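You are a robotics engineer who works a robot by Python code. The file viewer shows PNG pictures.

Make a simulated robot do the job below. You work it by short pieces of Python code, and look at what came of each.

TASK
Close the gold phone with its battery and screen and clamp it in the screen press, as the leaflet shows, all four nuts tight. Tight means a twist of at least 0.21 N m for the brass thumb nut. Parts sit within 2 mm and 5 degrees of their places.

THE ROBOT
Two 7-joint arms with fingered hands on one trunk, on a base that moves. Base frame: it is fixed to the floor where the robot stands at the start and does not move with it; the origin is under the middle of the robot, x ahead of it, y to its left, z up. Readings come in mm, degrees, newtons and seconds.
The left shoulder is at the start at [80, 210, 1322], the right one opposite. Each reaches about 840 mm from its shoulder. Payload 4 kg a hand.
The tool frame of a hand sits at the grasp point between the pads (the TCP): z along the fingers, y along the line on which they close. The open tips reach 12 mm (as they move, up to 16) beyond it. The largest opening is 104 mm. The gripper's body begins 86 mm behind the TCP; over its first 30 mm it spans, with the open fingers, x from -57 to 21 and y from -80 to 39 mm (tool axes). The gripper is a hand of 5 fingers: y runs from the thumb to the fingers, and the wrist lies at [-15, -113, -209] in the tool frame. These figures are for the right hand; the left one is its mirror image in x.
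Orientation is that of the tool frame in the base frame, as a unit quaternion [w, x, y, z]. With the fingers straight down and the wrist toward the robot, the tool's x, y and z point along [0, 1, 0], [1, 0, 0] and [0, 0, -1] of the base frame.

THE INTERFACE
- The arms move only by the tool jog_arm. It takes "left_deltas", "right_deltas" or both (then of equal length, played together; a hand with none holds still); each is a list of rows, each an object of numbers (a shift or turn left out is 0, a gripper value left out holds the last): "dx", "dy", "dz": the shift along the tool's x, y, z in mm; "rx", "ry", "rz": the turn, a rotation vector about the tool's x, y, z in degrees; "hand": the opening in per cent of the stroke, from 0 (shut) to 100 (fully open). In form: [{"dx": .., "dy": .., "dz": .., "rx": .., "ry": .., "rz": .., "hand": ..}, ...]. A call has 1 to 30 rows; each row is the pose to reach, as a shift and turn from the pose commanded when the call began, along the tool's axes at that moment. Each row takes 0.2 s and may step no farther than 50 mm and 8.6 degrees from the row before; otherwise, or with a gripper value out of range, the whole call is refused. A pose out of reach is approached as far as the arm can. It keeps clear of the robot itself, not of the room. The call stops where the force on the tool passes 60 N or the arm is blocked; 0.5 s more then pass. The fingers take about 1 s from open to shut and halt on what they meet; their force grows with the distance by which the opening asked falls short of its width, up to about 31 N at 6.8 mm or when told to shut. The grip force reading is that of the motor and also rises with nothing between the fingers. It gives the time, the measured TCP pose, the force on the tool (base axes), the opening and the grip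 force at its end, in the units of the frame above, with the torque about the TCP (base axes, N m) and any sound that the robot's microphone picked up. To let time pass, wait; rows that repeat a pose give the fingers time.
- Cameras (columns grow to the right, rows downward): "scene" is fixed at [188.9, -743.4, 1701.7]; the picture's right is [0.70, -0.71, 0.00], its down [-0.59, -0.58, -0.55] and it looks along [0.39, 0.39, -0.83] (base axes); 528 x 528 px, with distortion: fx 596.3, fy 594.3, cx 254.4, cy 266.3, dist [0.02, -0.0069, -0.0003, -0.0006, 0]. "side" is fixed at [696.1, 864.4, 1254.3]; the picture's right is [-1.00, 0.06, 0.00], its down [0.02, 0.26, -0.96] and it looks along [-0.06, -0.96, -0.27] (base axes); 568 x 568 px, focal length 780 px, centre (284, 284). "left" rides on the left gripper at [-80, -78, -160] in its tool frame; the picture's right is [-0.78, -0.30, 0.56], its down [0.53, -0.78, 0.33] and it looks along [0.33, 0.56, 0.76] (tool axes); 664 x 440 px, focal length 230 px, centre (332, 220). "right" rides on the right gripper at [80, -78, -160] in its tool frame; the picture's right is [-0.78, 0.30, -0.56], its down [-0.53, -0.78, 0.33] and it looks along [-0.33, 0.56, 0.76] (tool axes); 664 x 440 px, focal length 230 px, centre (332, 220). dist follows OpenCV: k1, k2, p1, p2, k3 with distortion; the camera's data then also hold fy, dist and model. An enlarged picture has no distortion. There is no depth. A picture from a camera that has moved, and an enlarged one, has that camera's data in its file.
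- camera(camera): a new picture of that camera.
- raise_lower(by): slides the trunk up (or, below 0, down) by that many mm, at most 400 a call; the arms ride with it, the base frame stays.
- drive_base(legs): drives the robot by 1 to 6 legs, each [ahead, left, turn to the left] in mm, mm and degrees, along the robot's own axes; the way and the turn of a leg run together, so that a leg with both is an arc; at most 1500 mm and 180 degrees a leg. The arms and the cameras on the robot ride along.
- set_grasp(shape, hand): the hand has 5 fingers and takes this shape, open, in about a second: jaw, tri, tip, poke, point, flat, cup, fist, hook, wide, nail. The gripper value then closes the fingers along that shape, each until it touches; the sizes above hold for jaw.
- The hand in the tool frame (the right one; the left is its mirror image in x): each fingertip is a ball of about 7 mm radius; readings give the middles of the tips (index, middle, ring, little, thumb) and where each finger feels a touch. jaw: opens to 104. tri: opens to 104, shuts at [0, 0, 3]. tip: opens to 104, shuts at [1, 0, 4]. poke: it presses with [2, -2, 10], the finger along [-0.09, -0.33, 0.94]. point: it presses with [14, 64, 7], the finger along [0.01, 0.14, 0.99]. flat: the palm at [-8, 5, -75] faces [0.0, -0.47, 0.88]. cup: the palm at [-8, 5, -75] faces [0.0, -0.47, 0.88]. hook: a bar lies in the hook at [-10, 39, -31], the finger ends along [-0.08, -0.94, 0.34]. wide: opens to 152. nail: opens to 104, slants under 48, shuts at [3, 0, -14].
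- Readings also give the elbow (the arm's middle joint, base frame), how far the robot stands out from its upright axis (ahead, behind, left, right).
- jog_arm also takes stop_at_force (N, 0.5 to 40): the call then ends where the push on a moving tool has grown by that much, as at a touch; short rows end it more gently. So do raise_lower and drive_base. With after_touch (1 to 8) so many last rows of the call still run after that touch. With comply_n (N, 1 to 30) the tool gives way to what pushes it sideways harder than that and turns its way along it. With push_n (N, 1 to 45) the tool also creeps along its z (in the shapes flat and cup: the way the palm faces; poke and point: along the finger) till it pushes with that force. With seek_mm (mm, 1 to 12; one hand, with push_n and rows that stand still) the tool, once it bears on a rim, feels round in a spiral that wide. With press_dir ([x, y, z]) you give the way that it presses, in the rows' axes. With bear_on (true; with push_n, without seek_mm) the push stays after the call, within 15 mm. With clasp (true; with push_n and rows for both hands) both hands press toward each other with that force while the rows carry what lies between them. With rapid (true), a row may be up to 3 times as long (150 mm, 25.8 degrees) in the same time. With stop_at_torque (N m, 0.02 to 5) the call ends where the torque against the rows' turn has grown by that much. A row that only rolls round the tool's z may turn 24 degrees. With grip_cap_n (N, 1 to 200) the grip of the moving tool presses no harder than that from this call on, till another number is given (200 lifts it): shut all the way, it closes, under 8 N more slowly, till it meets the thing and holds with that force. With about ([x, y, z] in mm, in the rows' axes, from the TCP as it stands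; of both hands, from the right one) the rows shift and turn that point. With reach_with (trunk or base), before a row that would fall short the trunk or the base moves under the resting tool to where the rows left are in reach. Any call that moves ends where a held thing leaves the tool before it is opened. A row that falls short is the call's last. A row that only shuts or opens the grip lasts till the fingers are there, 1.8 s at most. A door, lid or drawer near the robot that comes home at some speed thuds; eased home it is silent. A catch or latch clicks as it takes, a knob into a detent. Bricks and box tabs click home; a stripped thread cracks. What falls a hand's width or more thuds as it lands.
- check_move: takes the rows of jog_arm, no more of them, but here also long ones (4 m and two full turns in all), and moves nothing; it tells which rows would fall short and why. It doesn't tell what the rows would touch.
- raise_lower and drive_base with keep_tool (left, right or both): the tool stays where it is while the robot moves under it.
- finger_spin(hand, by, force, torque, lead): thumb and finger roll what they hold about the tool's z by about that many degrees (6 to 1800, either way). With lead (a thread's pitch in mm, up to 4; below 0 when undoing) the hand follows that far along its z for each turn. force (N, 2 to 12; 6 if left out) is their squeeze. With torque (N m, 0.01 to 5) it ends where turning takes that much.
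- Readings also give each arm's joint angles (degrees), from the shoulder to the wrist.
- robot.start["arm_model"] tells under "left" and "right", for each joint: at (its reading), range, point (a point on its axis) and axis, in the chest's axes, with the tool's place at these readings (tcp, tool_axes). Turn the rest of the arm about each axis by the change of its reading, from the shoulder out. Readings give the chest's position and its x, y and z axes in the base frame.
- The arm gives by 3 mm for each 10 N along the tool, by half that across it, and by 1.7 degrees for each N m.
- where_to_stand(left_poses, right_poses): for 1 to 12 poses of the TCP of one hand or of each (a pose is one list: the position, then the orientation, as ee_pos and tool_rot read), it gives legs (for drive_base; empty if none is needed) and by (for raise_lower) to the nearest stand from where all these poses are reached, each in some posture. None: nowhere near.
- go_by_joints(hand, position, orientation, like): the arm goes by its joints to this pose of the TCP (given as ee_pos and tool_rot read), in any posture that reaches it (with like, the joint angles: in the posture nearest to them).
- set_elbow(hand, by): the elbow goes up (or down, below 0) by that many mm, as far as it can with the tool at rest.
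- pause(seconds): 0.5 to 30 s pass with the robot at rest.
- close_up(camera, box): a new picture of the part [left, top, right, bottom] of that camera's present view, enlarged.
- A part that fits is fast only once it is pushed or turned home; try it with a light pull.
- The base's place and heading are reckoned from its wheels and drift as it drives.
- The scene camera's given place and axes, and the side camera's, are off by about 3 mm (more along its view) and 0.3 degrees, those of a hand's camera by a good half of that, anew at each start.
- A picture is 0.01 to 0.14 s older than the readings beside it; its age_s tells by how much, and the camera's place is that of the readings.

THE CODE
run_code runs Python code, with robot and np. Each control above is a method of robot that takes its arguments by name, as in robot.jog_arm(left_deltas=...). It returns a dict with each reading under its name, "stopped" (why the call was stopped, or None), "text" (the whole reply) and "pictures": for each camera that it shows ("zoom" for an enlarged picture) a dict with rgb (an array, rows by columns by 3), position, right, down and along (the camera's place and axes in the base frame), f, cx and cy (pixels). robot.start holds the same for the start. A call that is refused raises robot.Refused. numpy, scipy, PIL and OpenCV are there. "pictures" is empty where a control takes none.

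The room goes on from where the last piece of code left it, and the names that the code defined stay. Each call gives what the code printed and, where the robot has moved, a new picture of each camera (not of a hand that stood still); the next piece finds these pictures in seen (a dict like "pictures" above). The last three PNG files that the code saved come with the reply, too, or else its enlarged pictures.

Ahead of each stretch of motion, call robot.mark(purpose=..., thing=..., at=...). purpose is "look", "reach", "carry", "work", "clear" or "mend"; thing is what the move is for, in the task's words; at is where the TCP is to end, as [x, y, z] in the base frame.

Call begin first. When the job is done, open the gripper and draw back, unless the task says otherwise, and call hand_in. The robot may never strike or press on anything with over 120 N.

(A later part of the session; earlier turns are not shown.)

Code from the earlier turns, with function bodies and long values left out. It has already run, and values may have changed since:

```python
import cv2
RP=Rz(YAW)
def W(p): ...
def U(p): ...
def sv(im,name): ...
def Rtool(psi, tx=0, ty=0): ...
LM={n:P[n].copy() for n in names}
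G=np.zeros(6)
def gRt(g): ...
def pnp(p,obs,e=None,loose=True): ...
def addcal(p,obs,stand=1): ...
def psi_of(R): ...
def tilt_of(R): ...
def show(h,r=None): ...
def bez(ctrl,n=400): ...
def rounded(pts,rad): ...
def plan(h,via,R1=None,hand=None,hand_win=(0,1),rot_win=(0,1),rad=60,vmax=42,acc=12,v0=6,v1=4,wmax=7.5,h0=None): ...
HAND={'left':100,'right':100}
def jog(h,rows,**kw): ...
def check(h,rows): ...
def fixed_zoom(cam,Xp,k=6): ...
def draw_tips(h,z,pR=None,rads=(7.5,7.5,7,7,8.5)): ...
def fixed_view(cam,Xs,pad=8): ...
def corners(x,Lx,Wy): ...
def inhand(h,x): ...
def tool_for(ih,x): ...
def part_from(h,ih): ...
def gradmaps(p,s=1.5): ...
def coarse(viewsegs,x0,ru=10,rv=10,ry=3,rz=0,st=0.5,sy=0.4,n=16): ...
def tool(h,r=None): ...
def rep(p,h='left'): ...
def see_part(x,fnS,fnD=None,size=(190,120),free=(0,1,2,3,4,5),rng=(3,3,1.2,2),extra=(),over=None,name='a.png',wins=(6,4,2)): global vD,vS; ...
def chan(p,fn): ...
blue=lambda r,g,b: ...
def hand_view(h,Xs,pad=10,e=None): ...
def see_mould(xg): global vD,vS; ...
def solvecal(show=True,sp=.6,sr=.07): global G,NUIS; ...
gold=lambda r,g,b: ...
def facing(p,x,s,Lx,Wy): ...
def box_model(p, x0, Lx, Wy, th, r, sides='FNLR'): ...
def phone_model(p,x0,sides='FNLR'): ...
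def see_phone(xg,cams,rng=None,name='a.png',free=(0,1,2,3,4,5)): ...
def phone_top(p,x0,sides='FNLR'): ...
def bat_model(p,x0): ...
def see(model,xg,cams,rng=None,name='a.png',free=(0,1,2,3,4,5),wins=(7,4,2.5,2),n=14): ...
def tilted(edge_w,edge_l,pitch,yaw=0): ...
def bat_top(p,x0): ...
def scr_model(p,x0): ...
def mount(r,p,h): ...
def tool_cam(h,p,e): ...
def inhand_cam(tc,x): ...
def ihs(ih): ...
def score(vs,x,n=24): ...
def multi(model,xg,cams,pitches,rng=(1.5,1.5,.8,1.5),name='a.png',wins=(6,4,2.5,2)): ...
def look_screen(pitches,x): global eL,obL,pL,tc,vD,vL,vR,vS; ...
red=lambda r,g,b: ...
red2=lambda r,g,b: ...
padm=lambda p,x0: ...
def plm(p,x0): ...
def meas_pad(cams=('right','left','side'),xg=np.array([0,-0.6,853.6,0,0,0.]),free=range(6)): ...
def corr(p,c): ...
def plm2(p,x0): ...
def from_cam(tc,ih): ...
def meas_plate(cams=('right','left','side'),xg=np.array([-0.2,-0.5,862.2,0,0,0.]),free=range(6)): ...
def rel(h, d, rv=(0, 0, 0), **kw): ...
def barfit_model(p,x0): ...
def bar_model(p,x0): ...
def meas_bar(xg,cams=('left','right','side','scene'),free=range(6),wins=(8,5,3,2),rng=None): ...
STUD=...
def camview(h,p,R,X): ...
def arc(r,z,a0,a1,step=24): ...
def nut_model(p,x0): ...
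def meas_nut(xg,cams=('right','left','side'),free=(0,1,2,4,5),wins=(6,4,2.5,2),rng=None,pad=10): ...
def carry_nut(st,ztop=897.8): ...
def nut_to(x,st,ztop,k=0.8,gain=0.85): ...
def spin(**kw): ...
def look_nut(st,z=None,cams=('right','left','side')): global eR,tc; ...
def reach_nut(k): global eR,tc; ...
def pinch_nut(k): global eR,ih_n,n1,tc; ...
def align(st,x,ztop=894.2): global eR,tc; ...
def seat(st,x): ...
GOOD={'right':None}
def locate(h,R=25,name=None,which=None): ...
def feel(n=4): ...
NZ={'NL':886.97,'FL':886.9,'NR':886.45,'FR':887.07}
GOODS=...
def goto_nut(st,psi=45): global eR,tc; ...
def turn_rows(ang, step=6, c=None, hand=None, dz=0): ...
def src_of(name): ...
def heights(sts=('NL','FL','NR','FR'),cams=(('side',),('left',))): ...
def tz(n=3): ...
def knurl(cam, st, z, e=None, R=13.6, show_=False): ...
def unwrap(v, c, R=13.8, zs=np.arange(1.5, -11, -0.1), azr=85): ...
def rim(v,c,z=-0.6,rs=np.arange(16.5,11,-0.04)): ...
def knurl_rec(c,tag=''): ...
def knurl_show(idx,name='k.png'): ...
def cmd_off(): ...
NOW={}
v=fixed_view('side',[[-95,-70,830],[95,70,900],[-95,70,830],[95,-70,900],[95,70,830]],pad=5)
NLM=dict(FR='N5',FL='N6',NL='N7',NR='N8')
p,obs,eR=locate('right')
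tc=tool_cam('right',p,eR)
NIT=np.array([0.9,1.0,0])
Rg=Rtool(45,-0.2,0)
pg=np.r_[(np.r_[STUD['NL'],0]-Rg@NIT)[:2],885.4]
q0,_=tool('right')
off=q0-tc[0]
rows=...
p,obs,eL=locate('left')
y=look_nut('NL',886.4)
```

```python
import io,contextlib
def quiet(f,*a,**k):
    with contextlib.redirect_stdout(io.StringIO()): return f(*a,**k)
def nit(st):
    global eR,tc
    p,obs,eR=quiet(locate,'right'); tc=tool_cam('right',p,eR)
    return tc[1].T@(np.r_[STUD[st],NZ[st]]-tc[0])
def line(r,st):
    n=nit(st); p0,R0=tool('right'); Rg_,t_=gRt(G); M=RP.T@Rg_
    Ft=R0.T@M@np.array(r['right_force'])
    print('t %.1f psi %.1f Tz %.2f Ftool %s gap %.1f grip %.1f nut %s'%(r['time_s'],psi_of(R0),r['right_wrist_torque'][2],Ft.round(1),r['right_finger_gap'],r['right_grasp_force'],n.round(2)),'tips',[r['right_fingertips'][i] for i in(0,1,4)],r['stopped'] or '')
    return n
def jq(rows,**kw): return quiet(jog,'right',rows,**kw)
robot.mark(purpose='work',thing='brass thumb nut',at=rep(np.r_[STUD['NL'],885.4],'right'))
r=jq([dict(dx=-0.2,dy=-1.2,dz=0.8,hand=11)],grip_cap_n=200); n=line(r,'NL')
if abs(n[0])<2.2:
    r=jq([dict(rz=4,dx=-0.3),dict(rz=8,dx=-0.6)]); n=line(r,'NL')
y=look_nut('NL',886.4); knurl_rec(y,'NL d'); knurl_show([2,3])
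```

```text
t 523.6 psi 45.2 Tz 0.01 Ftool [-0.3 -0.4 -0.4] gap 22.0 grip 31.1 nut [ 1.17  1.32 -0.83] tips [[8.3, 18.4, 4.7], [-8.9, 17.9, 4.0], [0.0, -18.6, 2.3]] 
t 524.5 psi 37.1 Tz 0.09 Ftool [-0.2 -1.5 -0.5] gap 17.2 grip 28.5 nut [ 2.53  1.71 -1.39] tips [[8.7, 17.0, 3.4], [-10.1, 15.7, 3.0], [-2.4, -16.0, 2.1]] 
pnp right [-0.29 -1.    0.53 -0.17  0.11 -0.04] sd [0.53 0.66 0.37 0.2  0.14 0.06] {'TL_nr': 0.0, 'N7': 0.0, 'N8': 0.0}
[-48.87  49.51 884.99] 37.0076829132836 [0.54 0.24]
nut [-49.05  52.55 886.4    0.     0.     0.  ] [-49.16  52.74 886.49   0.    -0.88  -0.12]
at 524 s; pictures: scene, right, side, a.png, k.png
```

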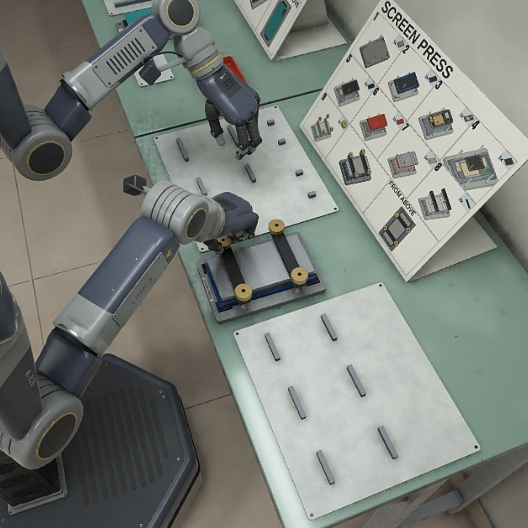

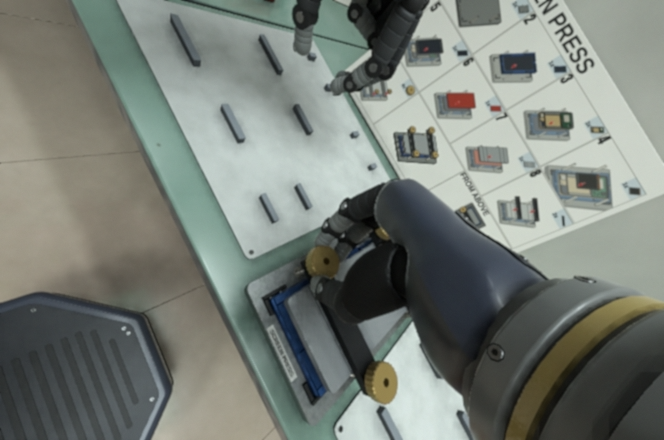

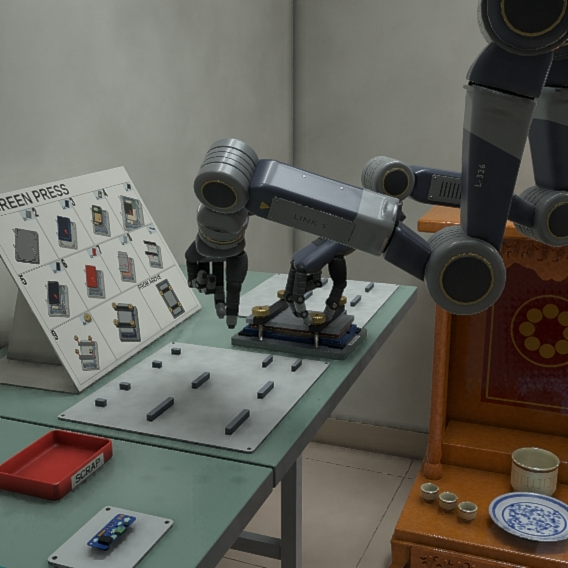

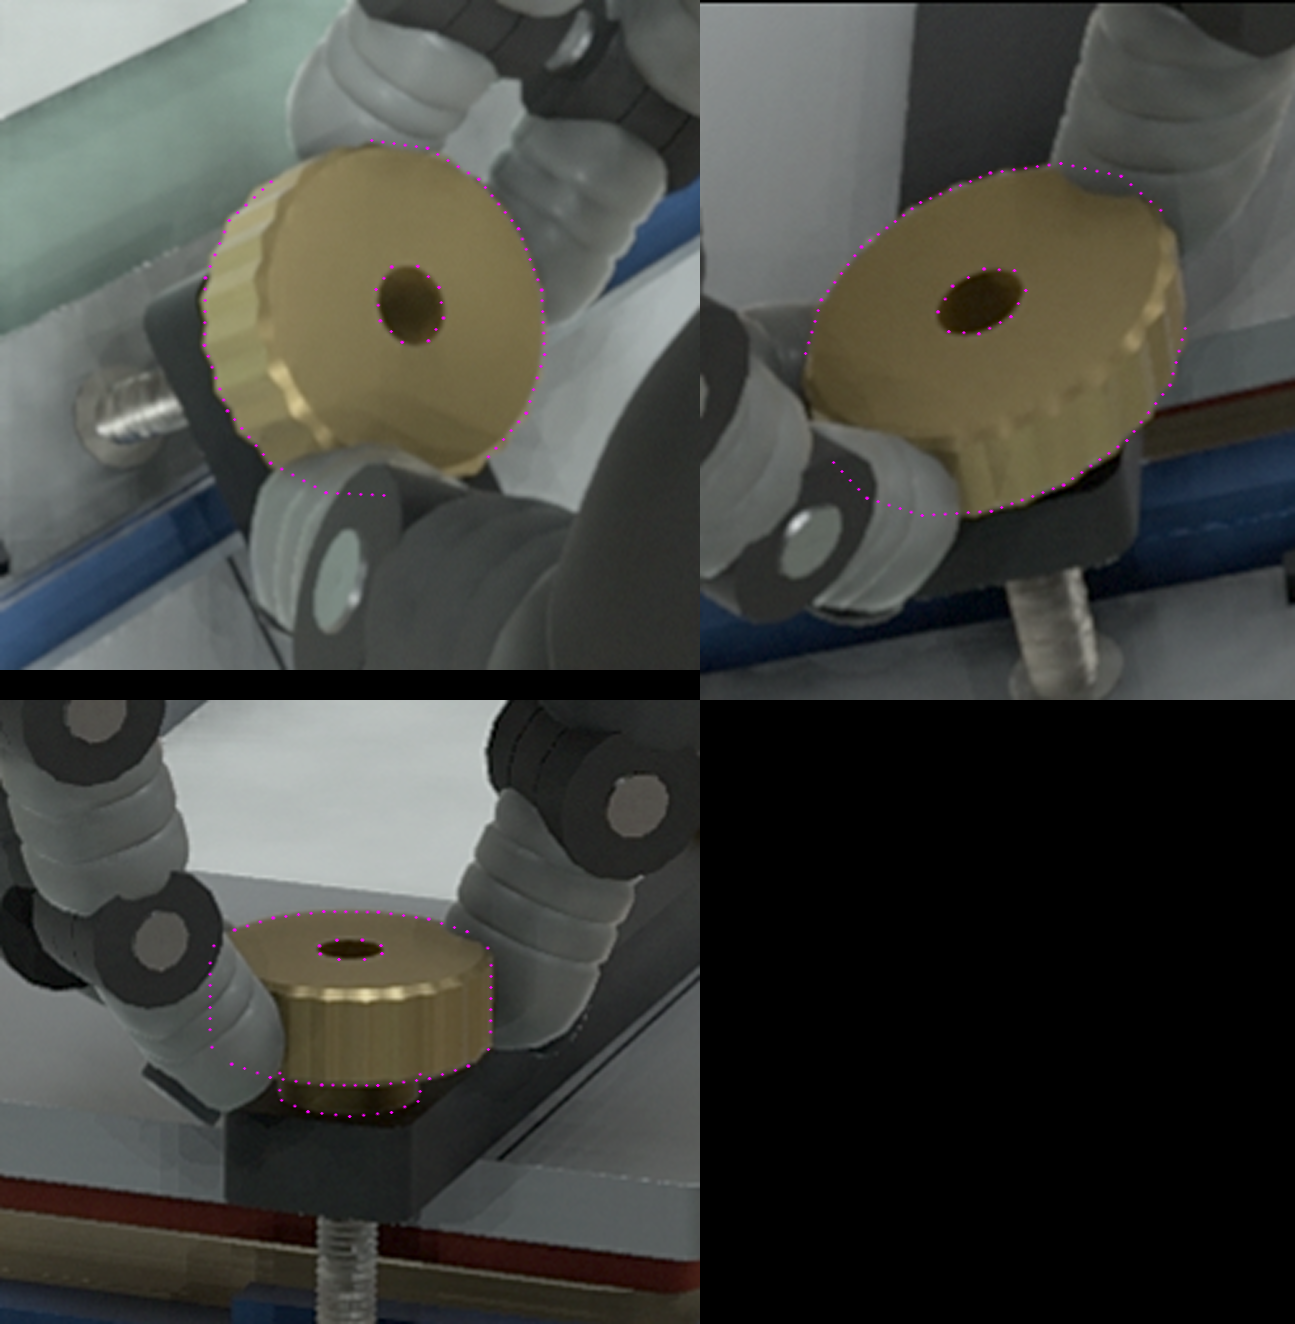

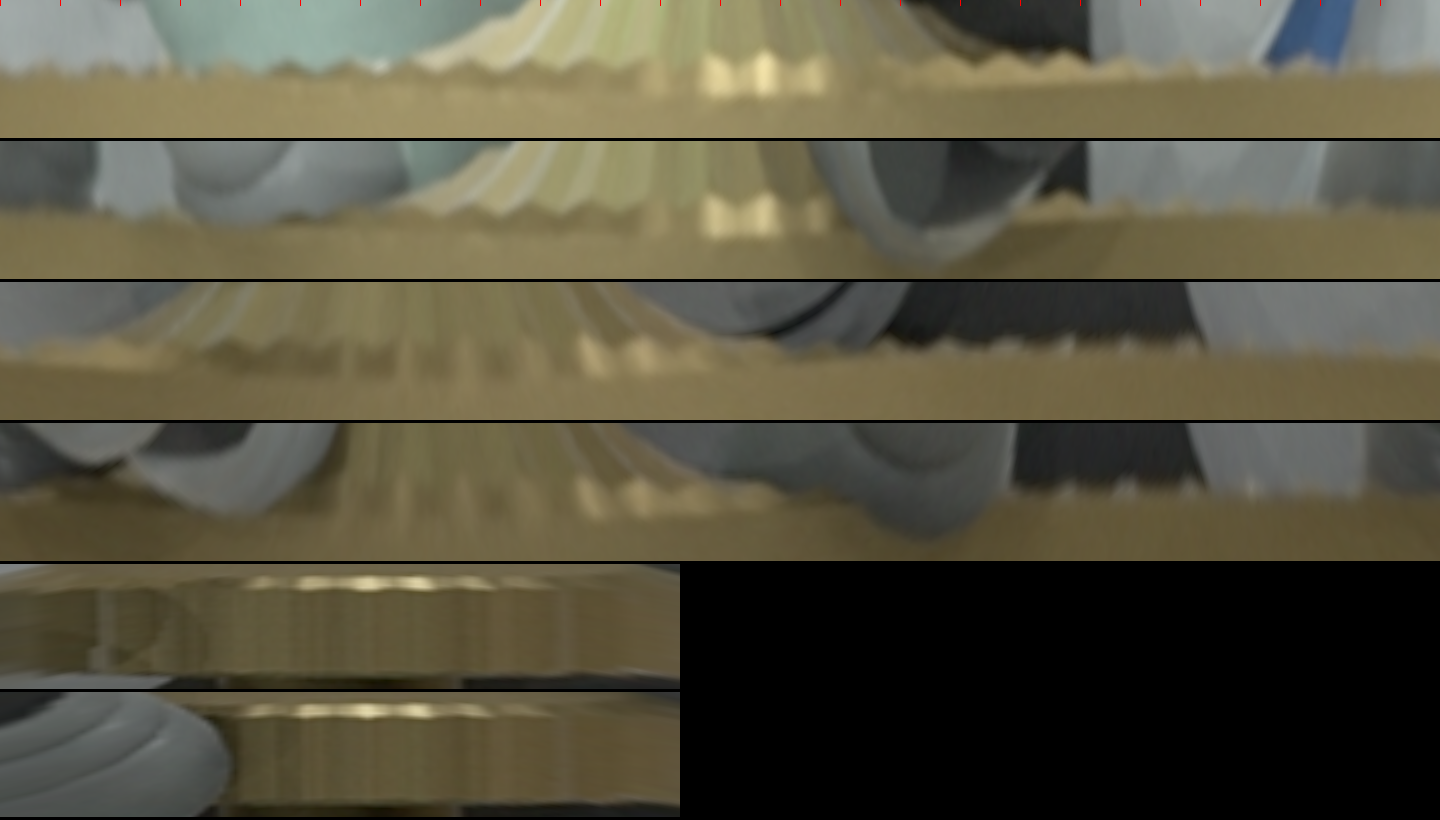

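```python
GOOD['right']=None
for i in range(3):
    r=jq([dict(rz=5,hand=10)]); n=line(r,'NL')
    if n[0]<-1.2 or n[0]>4 or r['right_wrist_torque'][2]>0.3: break
y=look_nut('NL',886.4); knurl_rec(y,'NL e'); knurl_show([3,4])
```

```text
t 525.2 psi 32.2 Tz 0.09 Ftool [ 0.3 -3.5 -0.1] gap 17.2 grip 30.5 nut [ 1.85  1.57 -1.29] tips [[8.7, 17.0, 3.4], [-10.1, 15.7, 3.0], [-4.4, -16.2, 2.4]] 
t 525.9 psi 27.5 Tz 0.24 Ftool [ 0.9 -1.9  0.1] gap 16.7 grip 29.1 nut [ 1.61  1.52 -1.2 ] tips [[8.7, 17.0, 3.4], [-10.1, 15.7, 3.0], [-4.4, -15.6, 2.2]] 
t 526.6 psi 22.4 Tz 0.28 Ftool [-1.6 -1.9 -0.7] gap 16.0 grip 26.1 nut [ 2.57  1.02 -1.  ] tips [[8.7, 17.0, 3.4], [-8.3, 15.1, 4.2], [-4.1, -15.5, 1.7]] 
pnp right [-0.59 -1.55 -0.73  0.03  0.26 -0.15] sd [0.23 0.14 0.13 0.03 0.05 0.03] {'TL_fr': 0.3, 'TL_nr': 0.3, 'TR_nl': 0.2, 'N7': 0.1, 'N8': 0.4}
[-49.01  49.79 885.39] 22.297950932894295 [0.45 0.4 ]
nut [-49.05  52.55 886.4    0.     0.     0.  ] [-49.21  52.84 886.56   0.    -0.58  -0.39]
at 527 s; pictures: scene, right, side, a.png, k.png
```

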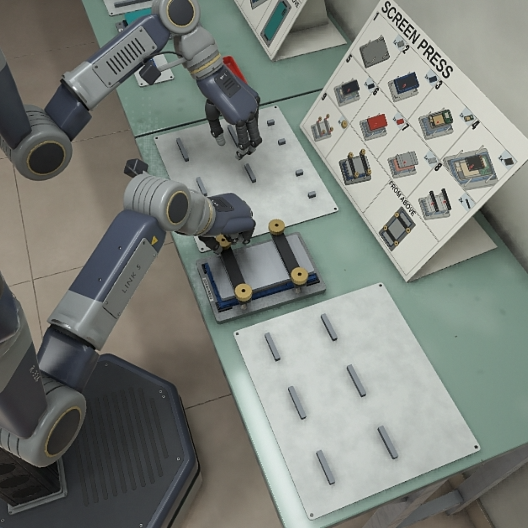

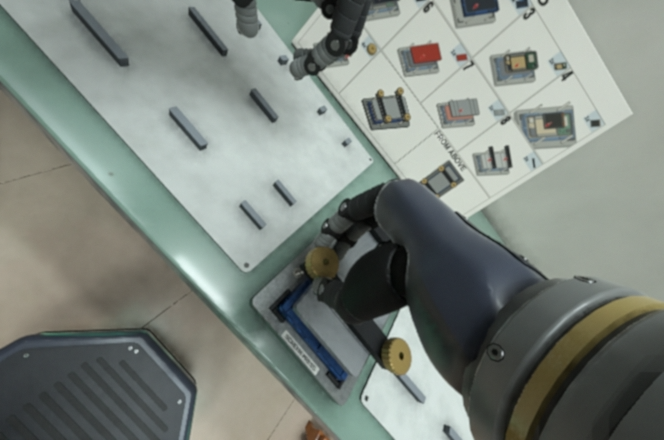

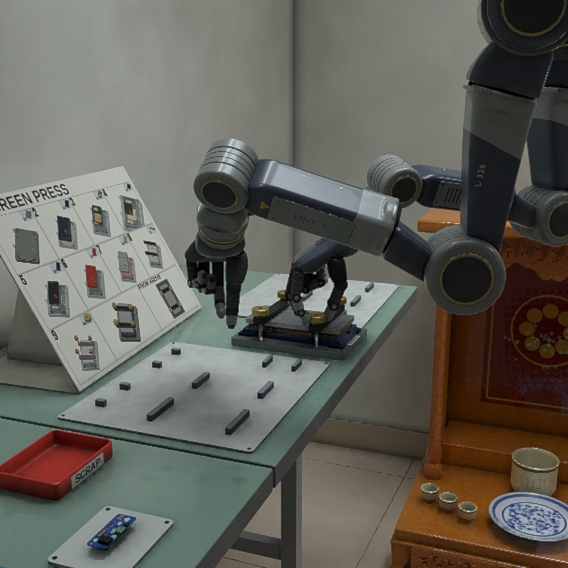

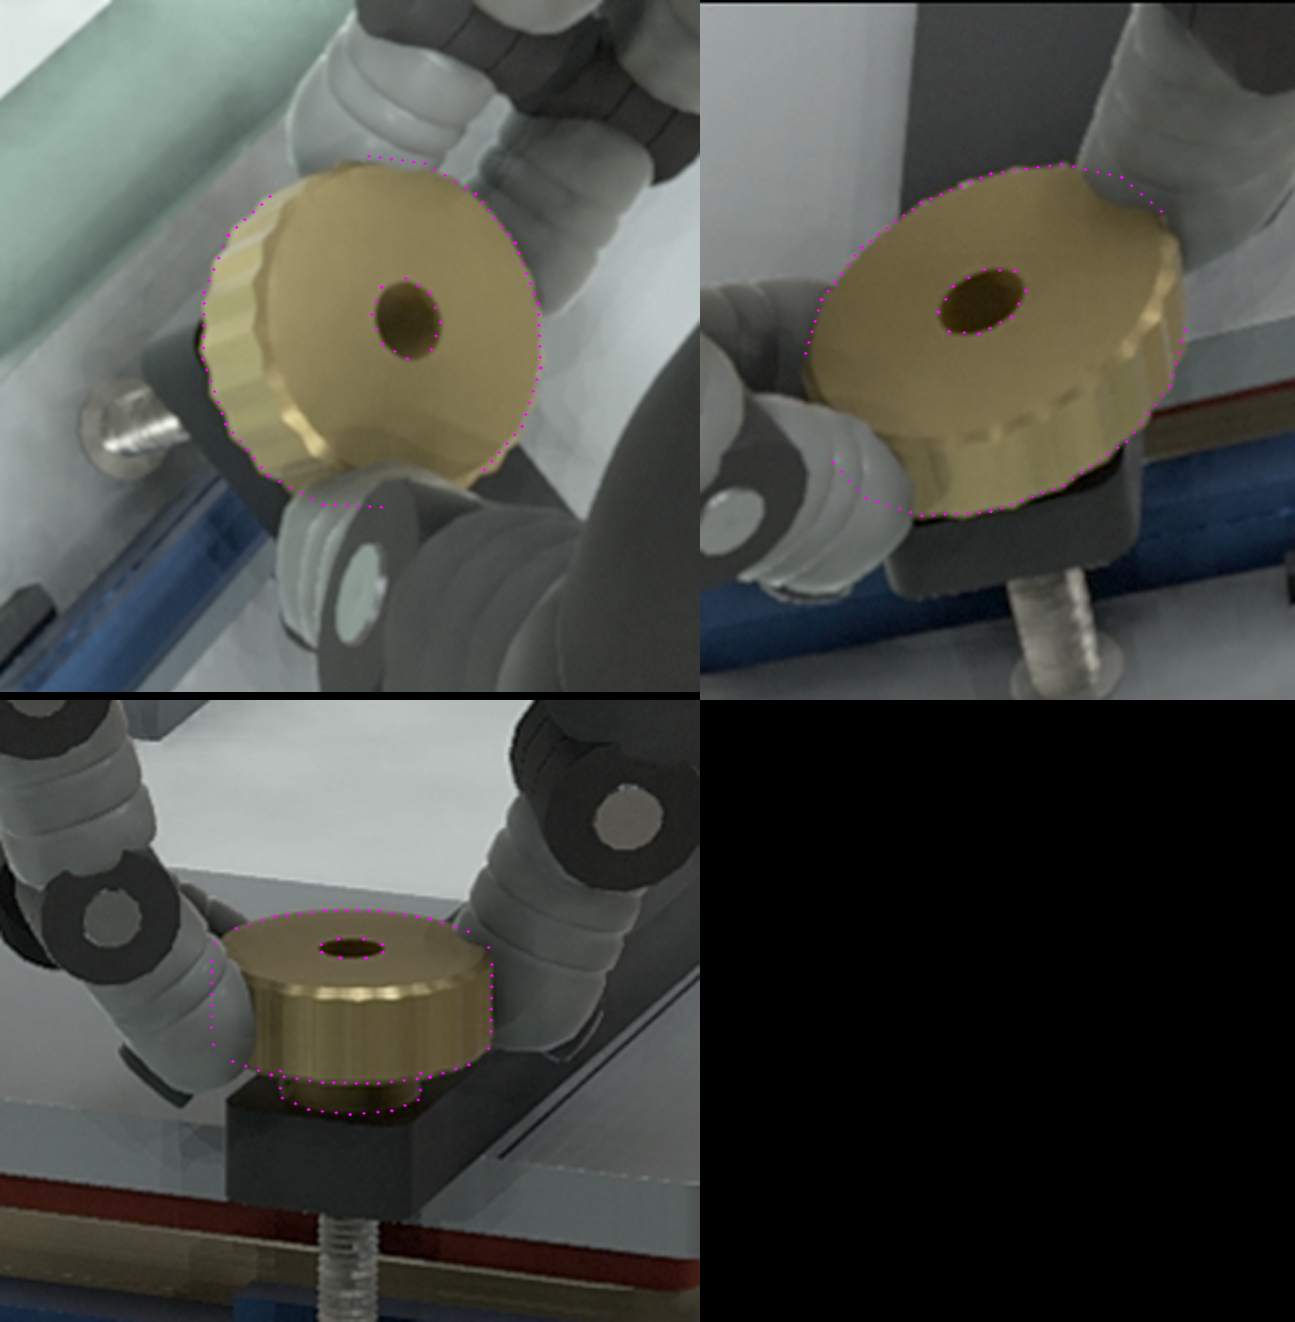

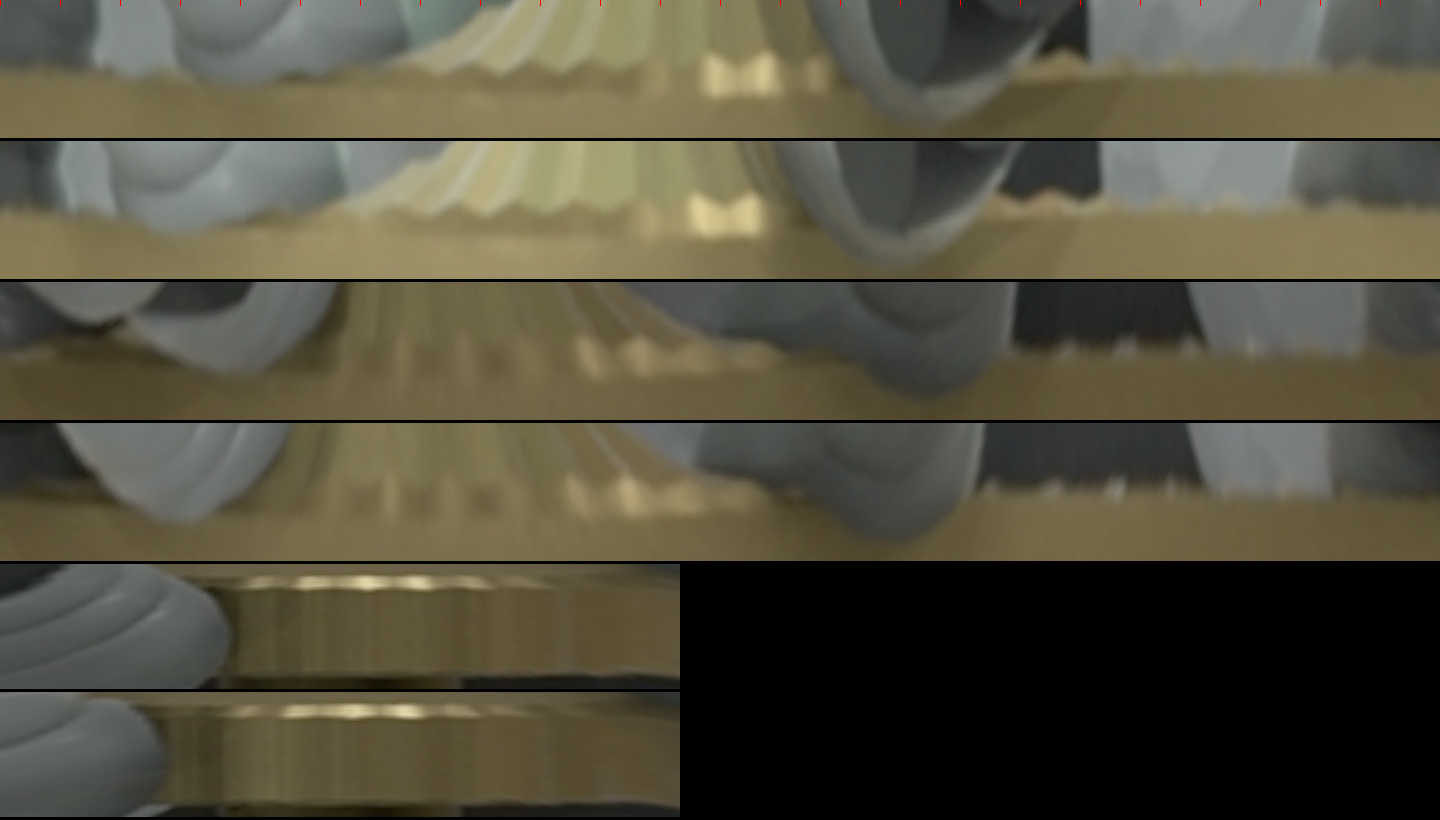

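```python
print(tz(2))
for i in range(2):
    r=jq([dict(rz=4,hand=9)]); n=line(r,'NL')
    if n[0]<-1.2 or n[0]>4 or r['right_wrist_torque'][2]>0.34: break
print(tz(3))
y=look_nut('NL',886.4); knurl_rec(y,'NL f'); knurl_show([4,5])
```

```text
[0.26, 0.23]
t 528.3 psi 18.2 Tz 0.20 Ftool [-1.4 -4.2 -1.1] gap 16.2 grip 31.5 nut [ 2.63  1.39 -1.21] tips [[12.1, 14.8, 2.9], [-9.9, 14.7, 2.7], [2.7, -17.0, 2.3]] 
t 528.9 psi 14.1 Tz 0.08 Ftool [-7.1 -1.6 -0. ] gap 16.8 grip 30.5 nut [ 3.44  1.54 -1.15] tips [[7.5, 18.2, 3.5], [-9.2, 14.4, 2.5], [1.0, -17.2, 2.8]] 
[0.17, 0.12, 0.05]
pnp right [-0.74 -0.17  0.86  0.04  0.16 -0.1 ] sd [0.24 0.14 0.13 0.03 0.05 0.03] {'TL_fr': 0.3, 'TL_nr': 0.3, 'TR_nl': 0.2, 'N7': 0.1, 'N8': 0.4}
[-49.16  47.82 885.15] 13.913950653561013 [0.41 0.24]
nut [-49.05  52.55 886.4    0.     0.     0.  ] [-49.24  52.83 886.56   0.    -0.53  -0.49]
at 530 s; pictures: scene, right, side, a.png, k.png
```

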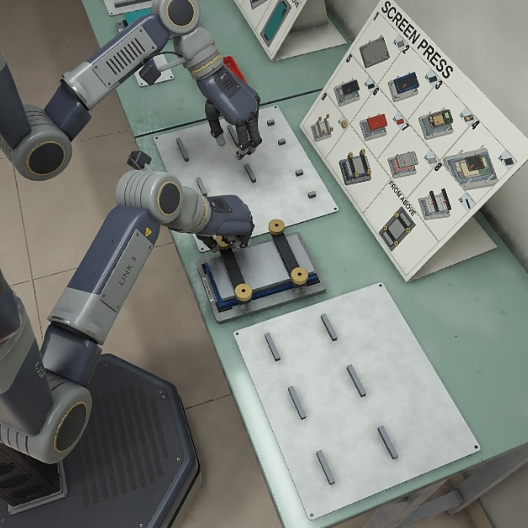

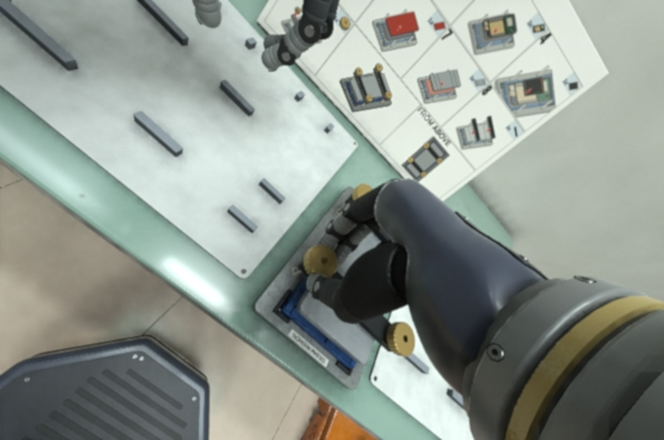

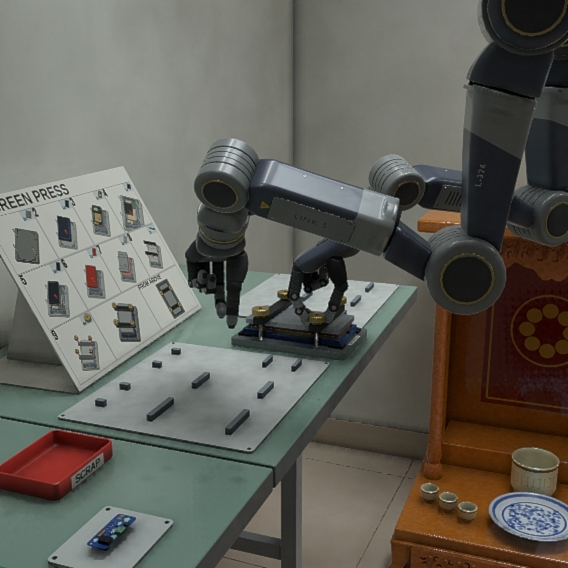

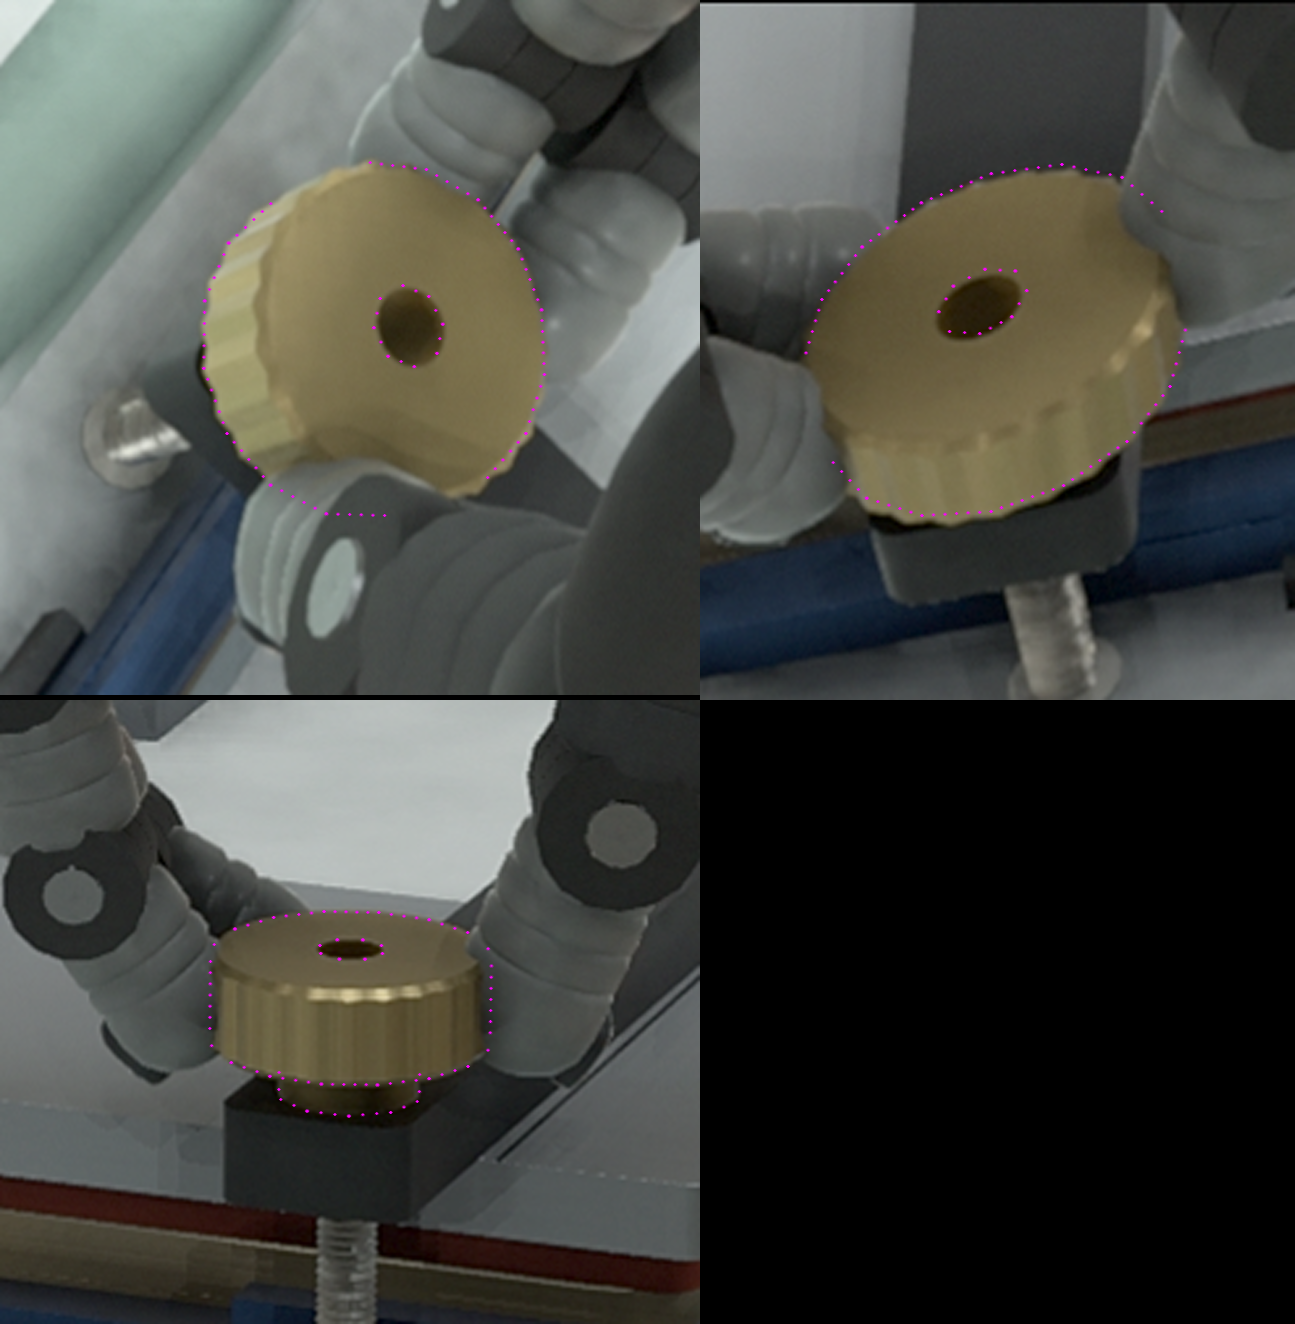

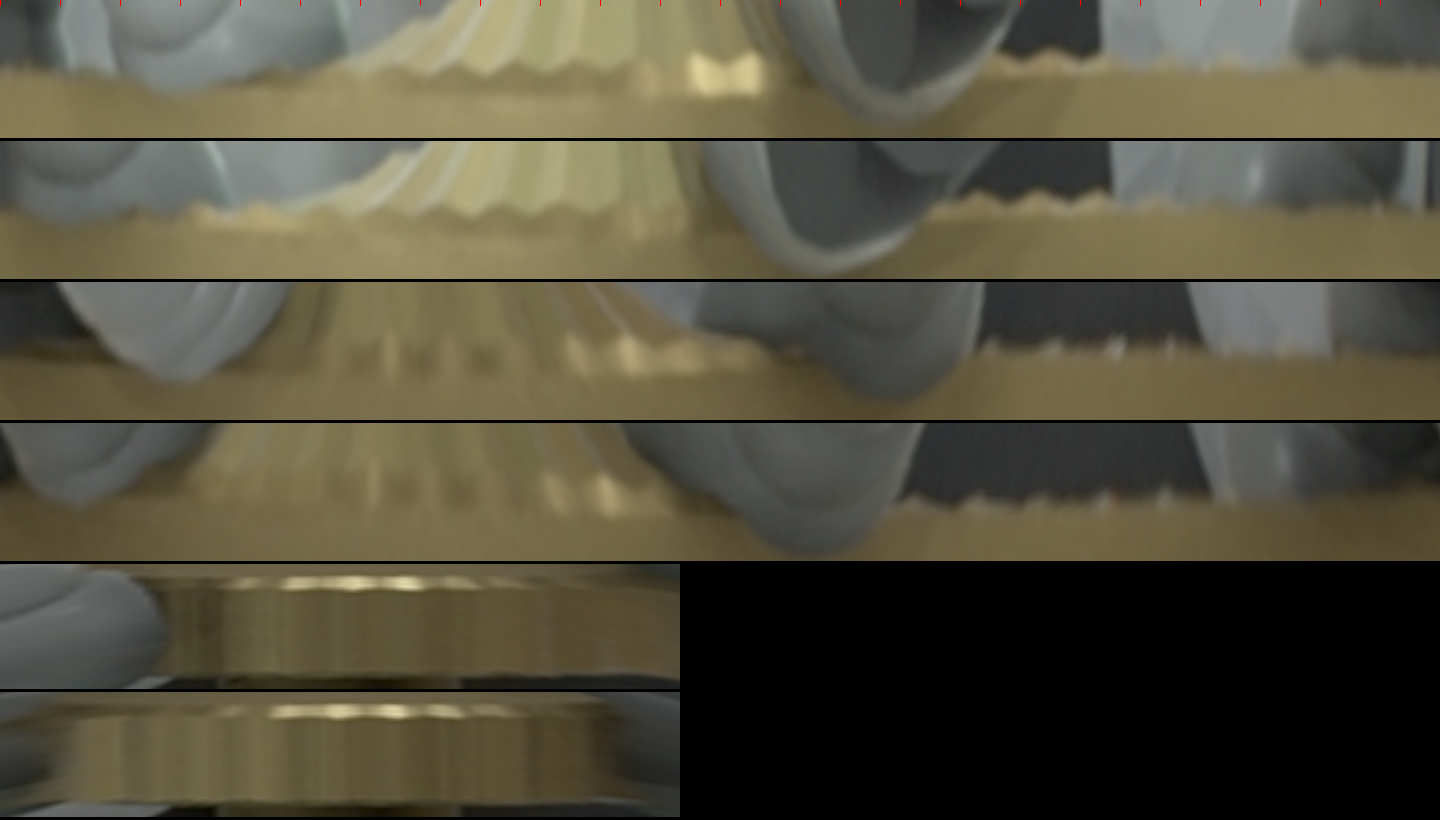

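```python
for i,dx in enumerate([0.8,0.3,0,0]):
    r=jq([dict(rz=5,dx=dx)]); n=line(r,'NL')
    if n[0]<-1.0 or n[0]>4.2 or r['right_wrist_torque'][2]>0.31: break
print(tz(2))
y=look_nut('NL',886.4); knurl_rec(y,'NL g'); knurl_show([5,6])
```

```text
t 531.1 psi 9.0 Tz 0.04 Ftool [-3.9 -3.4 -0. ] gap 17.2 grip 31.1 nut [ 3.46  1.21 -1.02] tips [[4.9, 18.2, 3.8], [-10.1, 13.0, 3.7], [-1.4, -16.3, 2.7]] 
t 531.8 psi 4.3 Tz 0.08 Ftool [-3.7 -2.9 -0.7] gap 17.2 grip 31.3 nut [ 2.73  1.12 -1.22] tips [[6.4, 18.1, 4.4], [-10.5, 13.8, 2.7], [-4.2, -15.7, 2.2]] 
t 532.4 psi -0.8 Tz 0.09 Ftool [-1.7 -2.6  0.2] gap 16.9 grip 30.6 nut [ 2.12  1.   -1.09] tips [[5.2, 18.6, 3.2], [-10.5, 13.8, 2.7], [-5.8, -16.0, 1.4]] 
t 533.1 psi -5.7 Tz 0.18 Ftool [-2.5 -2.5 -0.7] gap 16.4 grip 30.8 nut [ 2.38  0.38 -1.05] tips [[6.5, 17.5, 3.0], [-8.9, 14.4, 3.4], [-4.9, -16.2, 2.5]] 
[0.12, 0.22]
pnp right [-0.46 -1.06  0.68 -0.01  0.2  -0.01] sd [0.22 0.17 0.13 0.04 0.05 0.03] {'TL_fr': 0.3, 'TL_nr': 0.3, 'TR_fl': 0.8, 'TR_nl': 0.3, 'N6': 0.2, 'N7': 0.5}
[-49.85  49.38 885.23] -5.7764799644631415 [0.57 0.06]
nut [-49.05  52.55 886.4    0.     0.     0.  ] [-49.15  52.79 886.55   0.    -0.82  -0.54]
at 534 s; pictures: scene, right, side, a.png, k.png
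```

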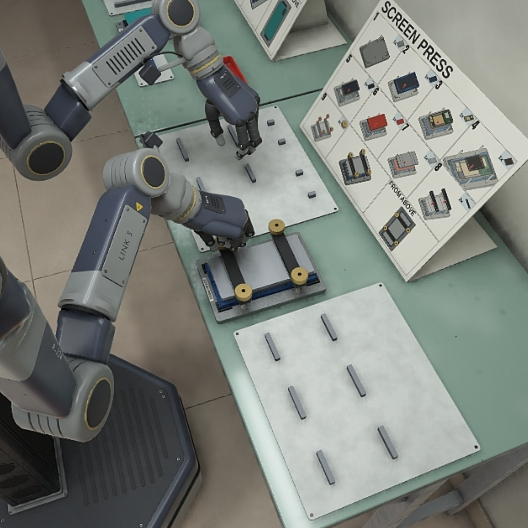

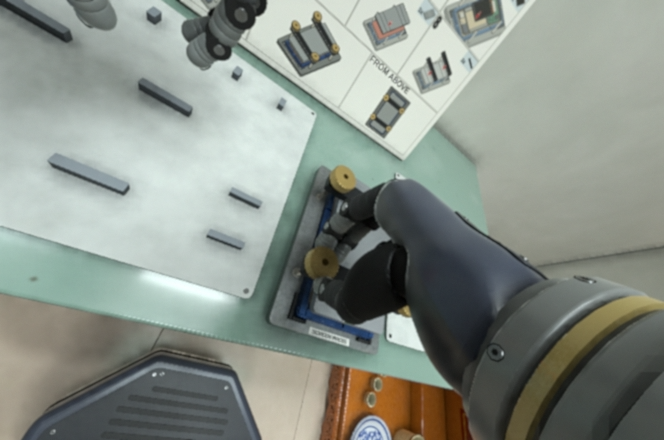

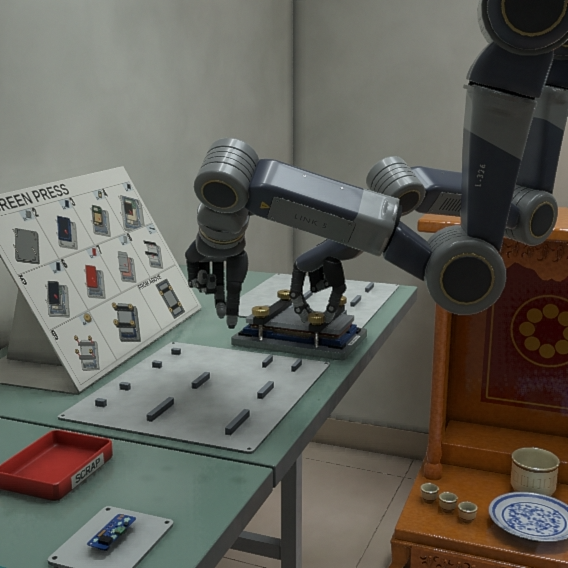

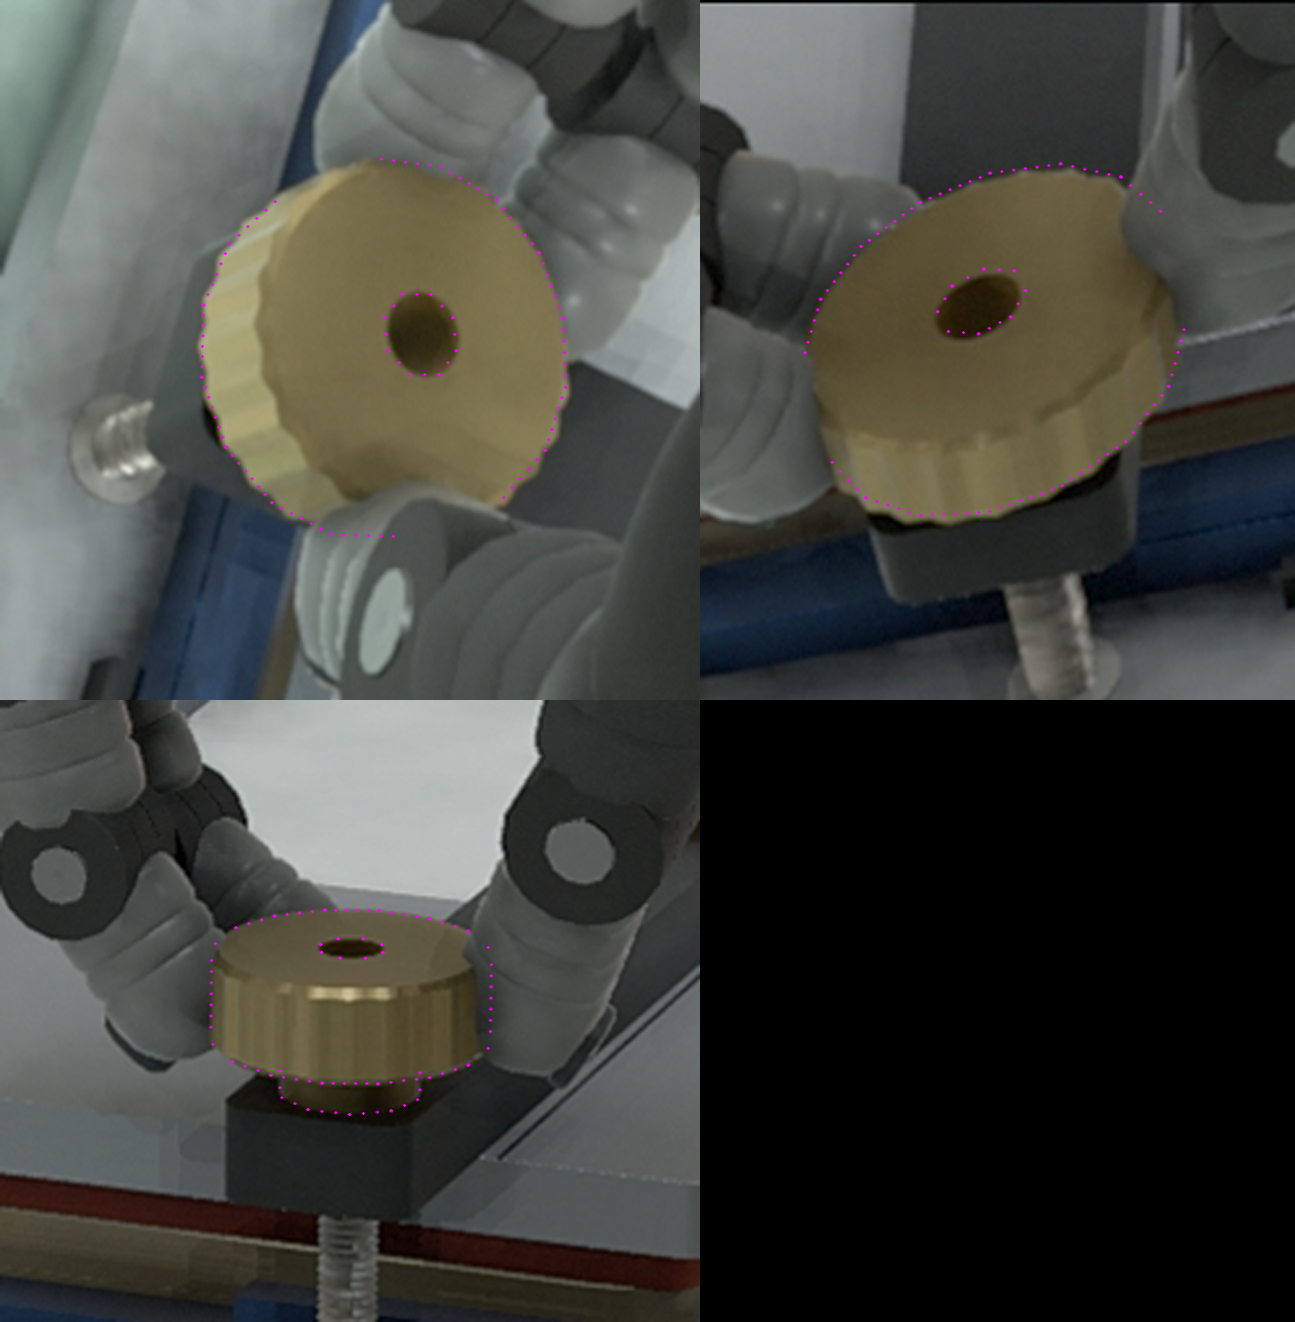

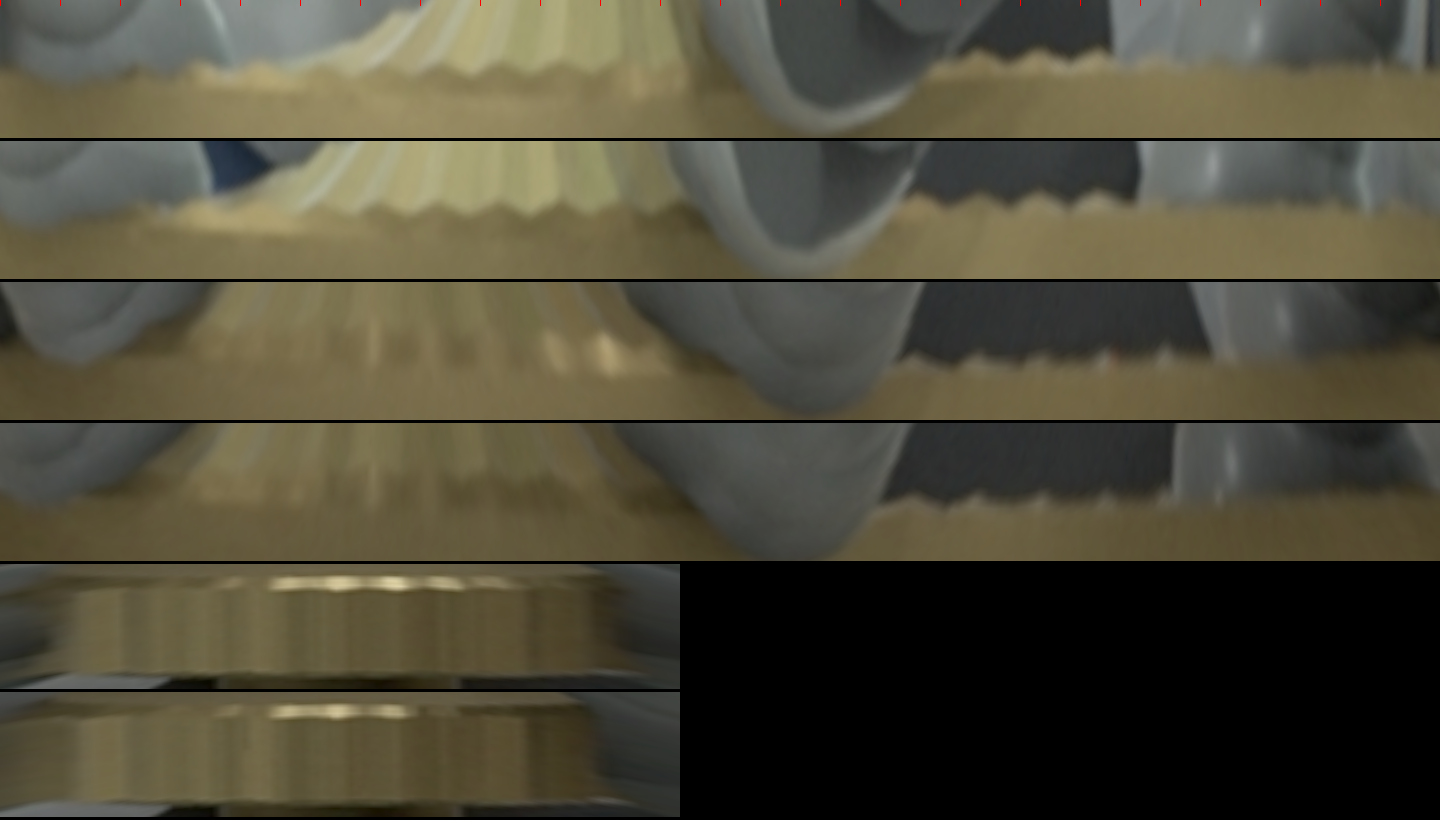

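```python
for i,dx in enumerate([0.0,0.0,0]):
    r=jq([dict(rz=5,dx=dx)]); n=line(r,'NL')
    if n[0]<-1.0 or n[0]>4.2 or r['right_wrist_torque'][2]>0.31: break
print(tz(2))
y=look_nut('NL',886.4); knurl_rec(y,'NL h'); knurl_show([6,7])
```

```text
t 534.6 psi -10.5 Tz 0.27 Ftool [-5.8 -0.9  0.2] gap 15.9 grip 30.4 nut [ 3.43  0.39 -1.2 ] tips [[9.6, 16.9, 3.0], [-9.8, 14.3, 3.1], [-5.0, -16.4, 2.3]] 
t 535.2 psi -15.3 Tz 0.27 Ftool [-6.2 -2.  -0.6] gap 15.8 grip 29.8 nut [ 4.26  0.68 -1.27] tips [[10.1, 16.8, 3.2], [-10.0, 13.0, 3.3], [-3.3, -15.2, 2.8]] 
[0.28, 0.22]
pnp right [-0.65 -1.1  -0.5   0.06  0.04 -0.1 ] sd [0.16 0.18 0.15 0.03 0.03 0.03] {'TL_fr': 0.2, 'TL_nr': 1.0, 'TR_fl': 0.2, 'TR_fr': 0.5, 'TR_nl': 1.2, 'N6': 0.4, 'N7': 0.6}
[-52.02  45.69 884.74] -15.868593476872906 [ 0.24 -0.06]
nut [-49.05  52.55 886.4    0.     0.     0.  ] [-49.08  52.69 886.54   0.    -0.59  -0.76]
at 536 s; pictures: scene, right, side, a.png, k.png
```

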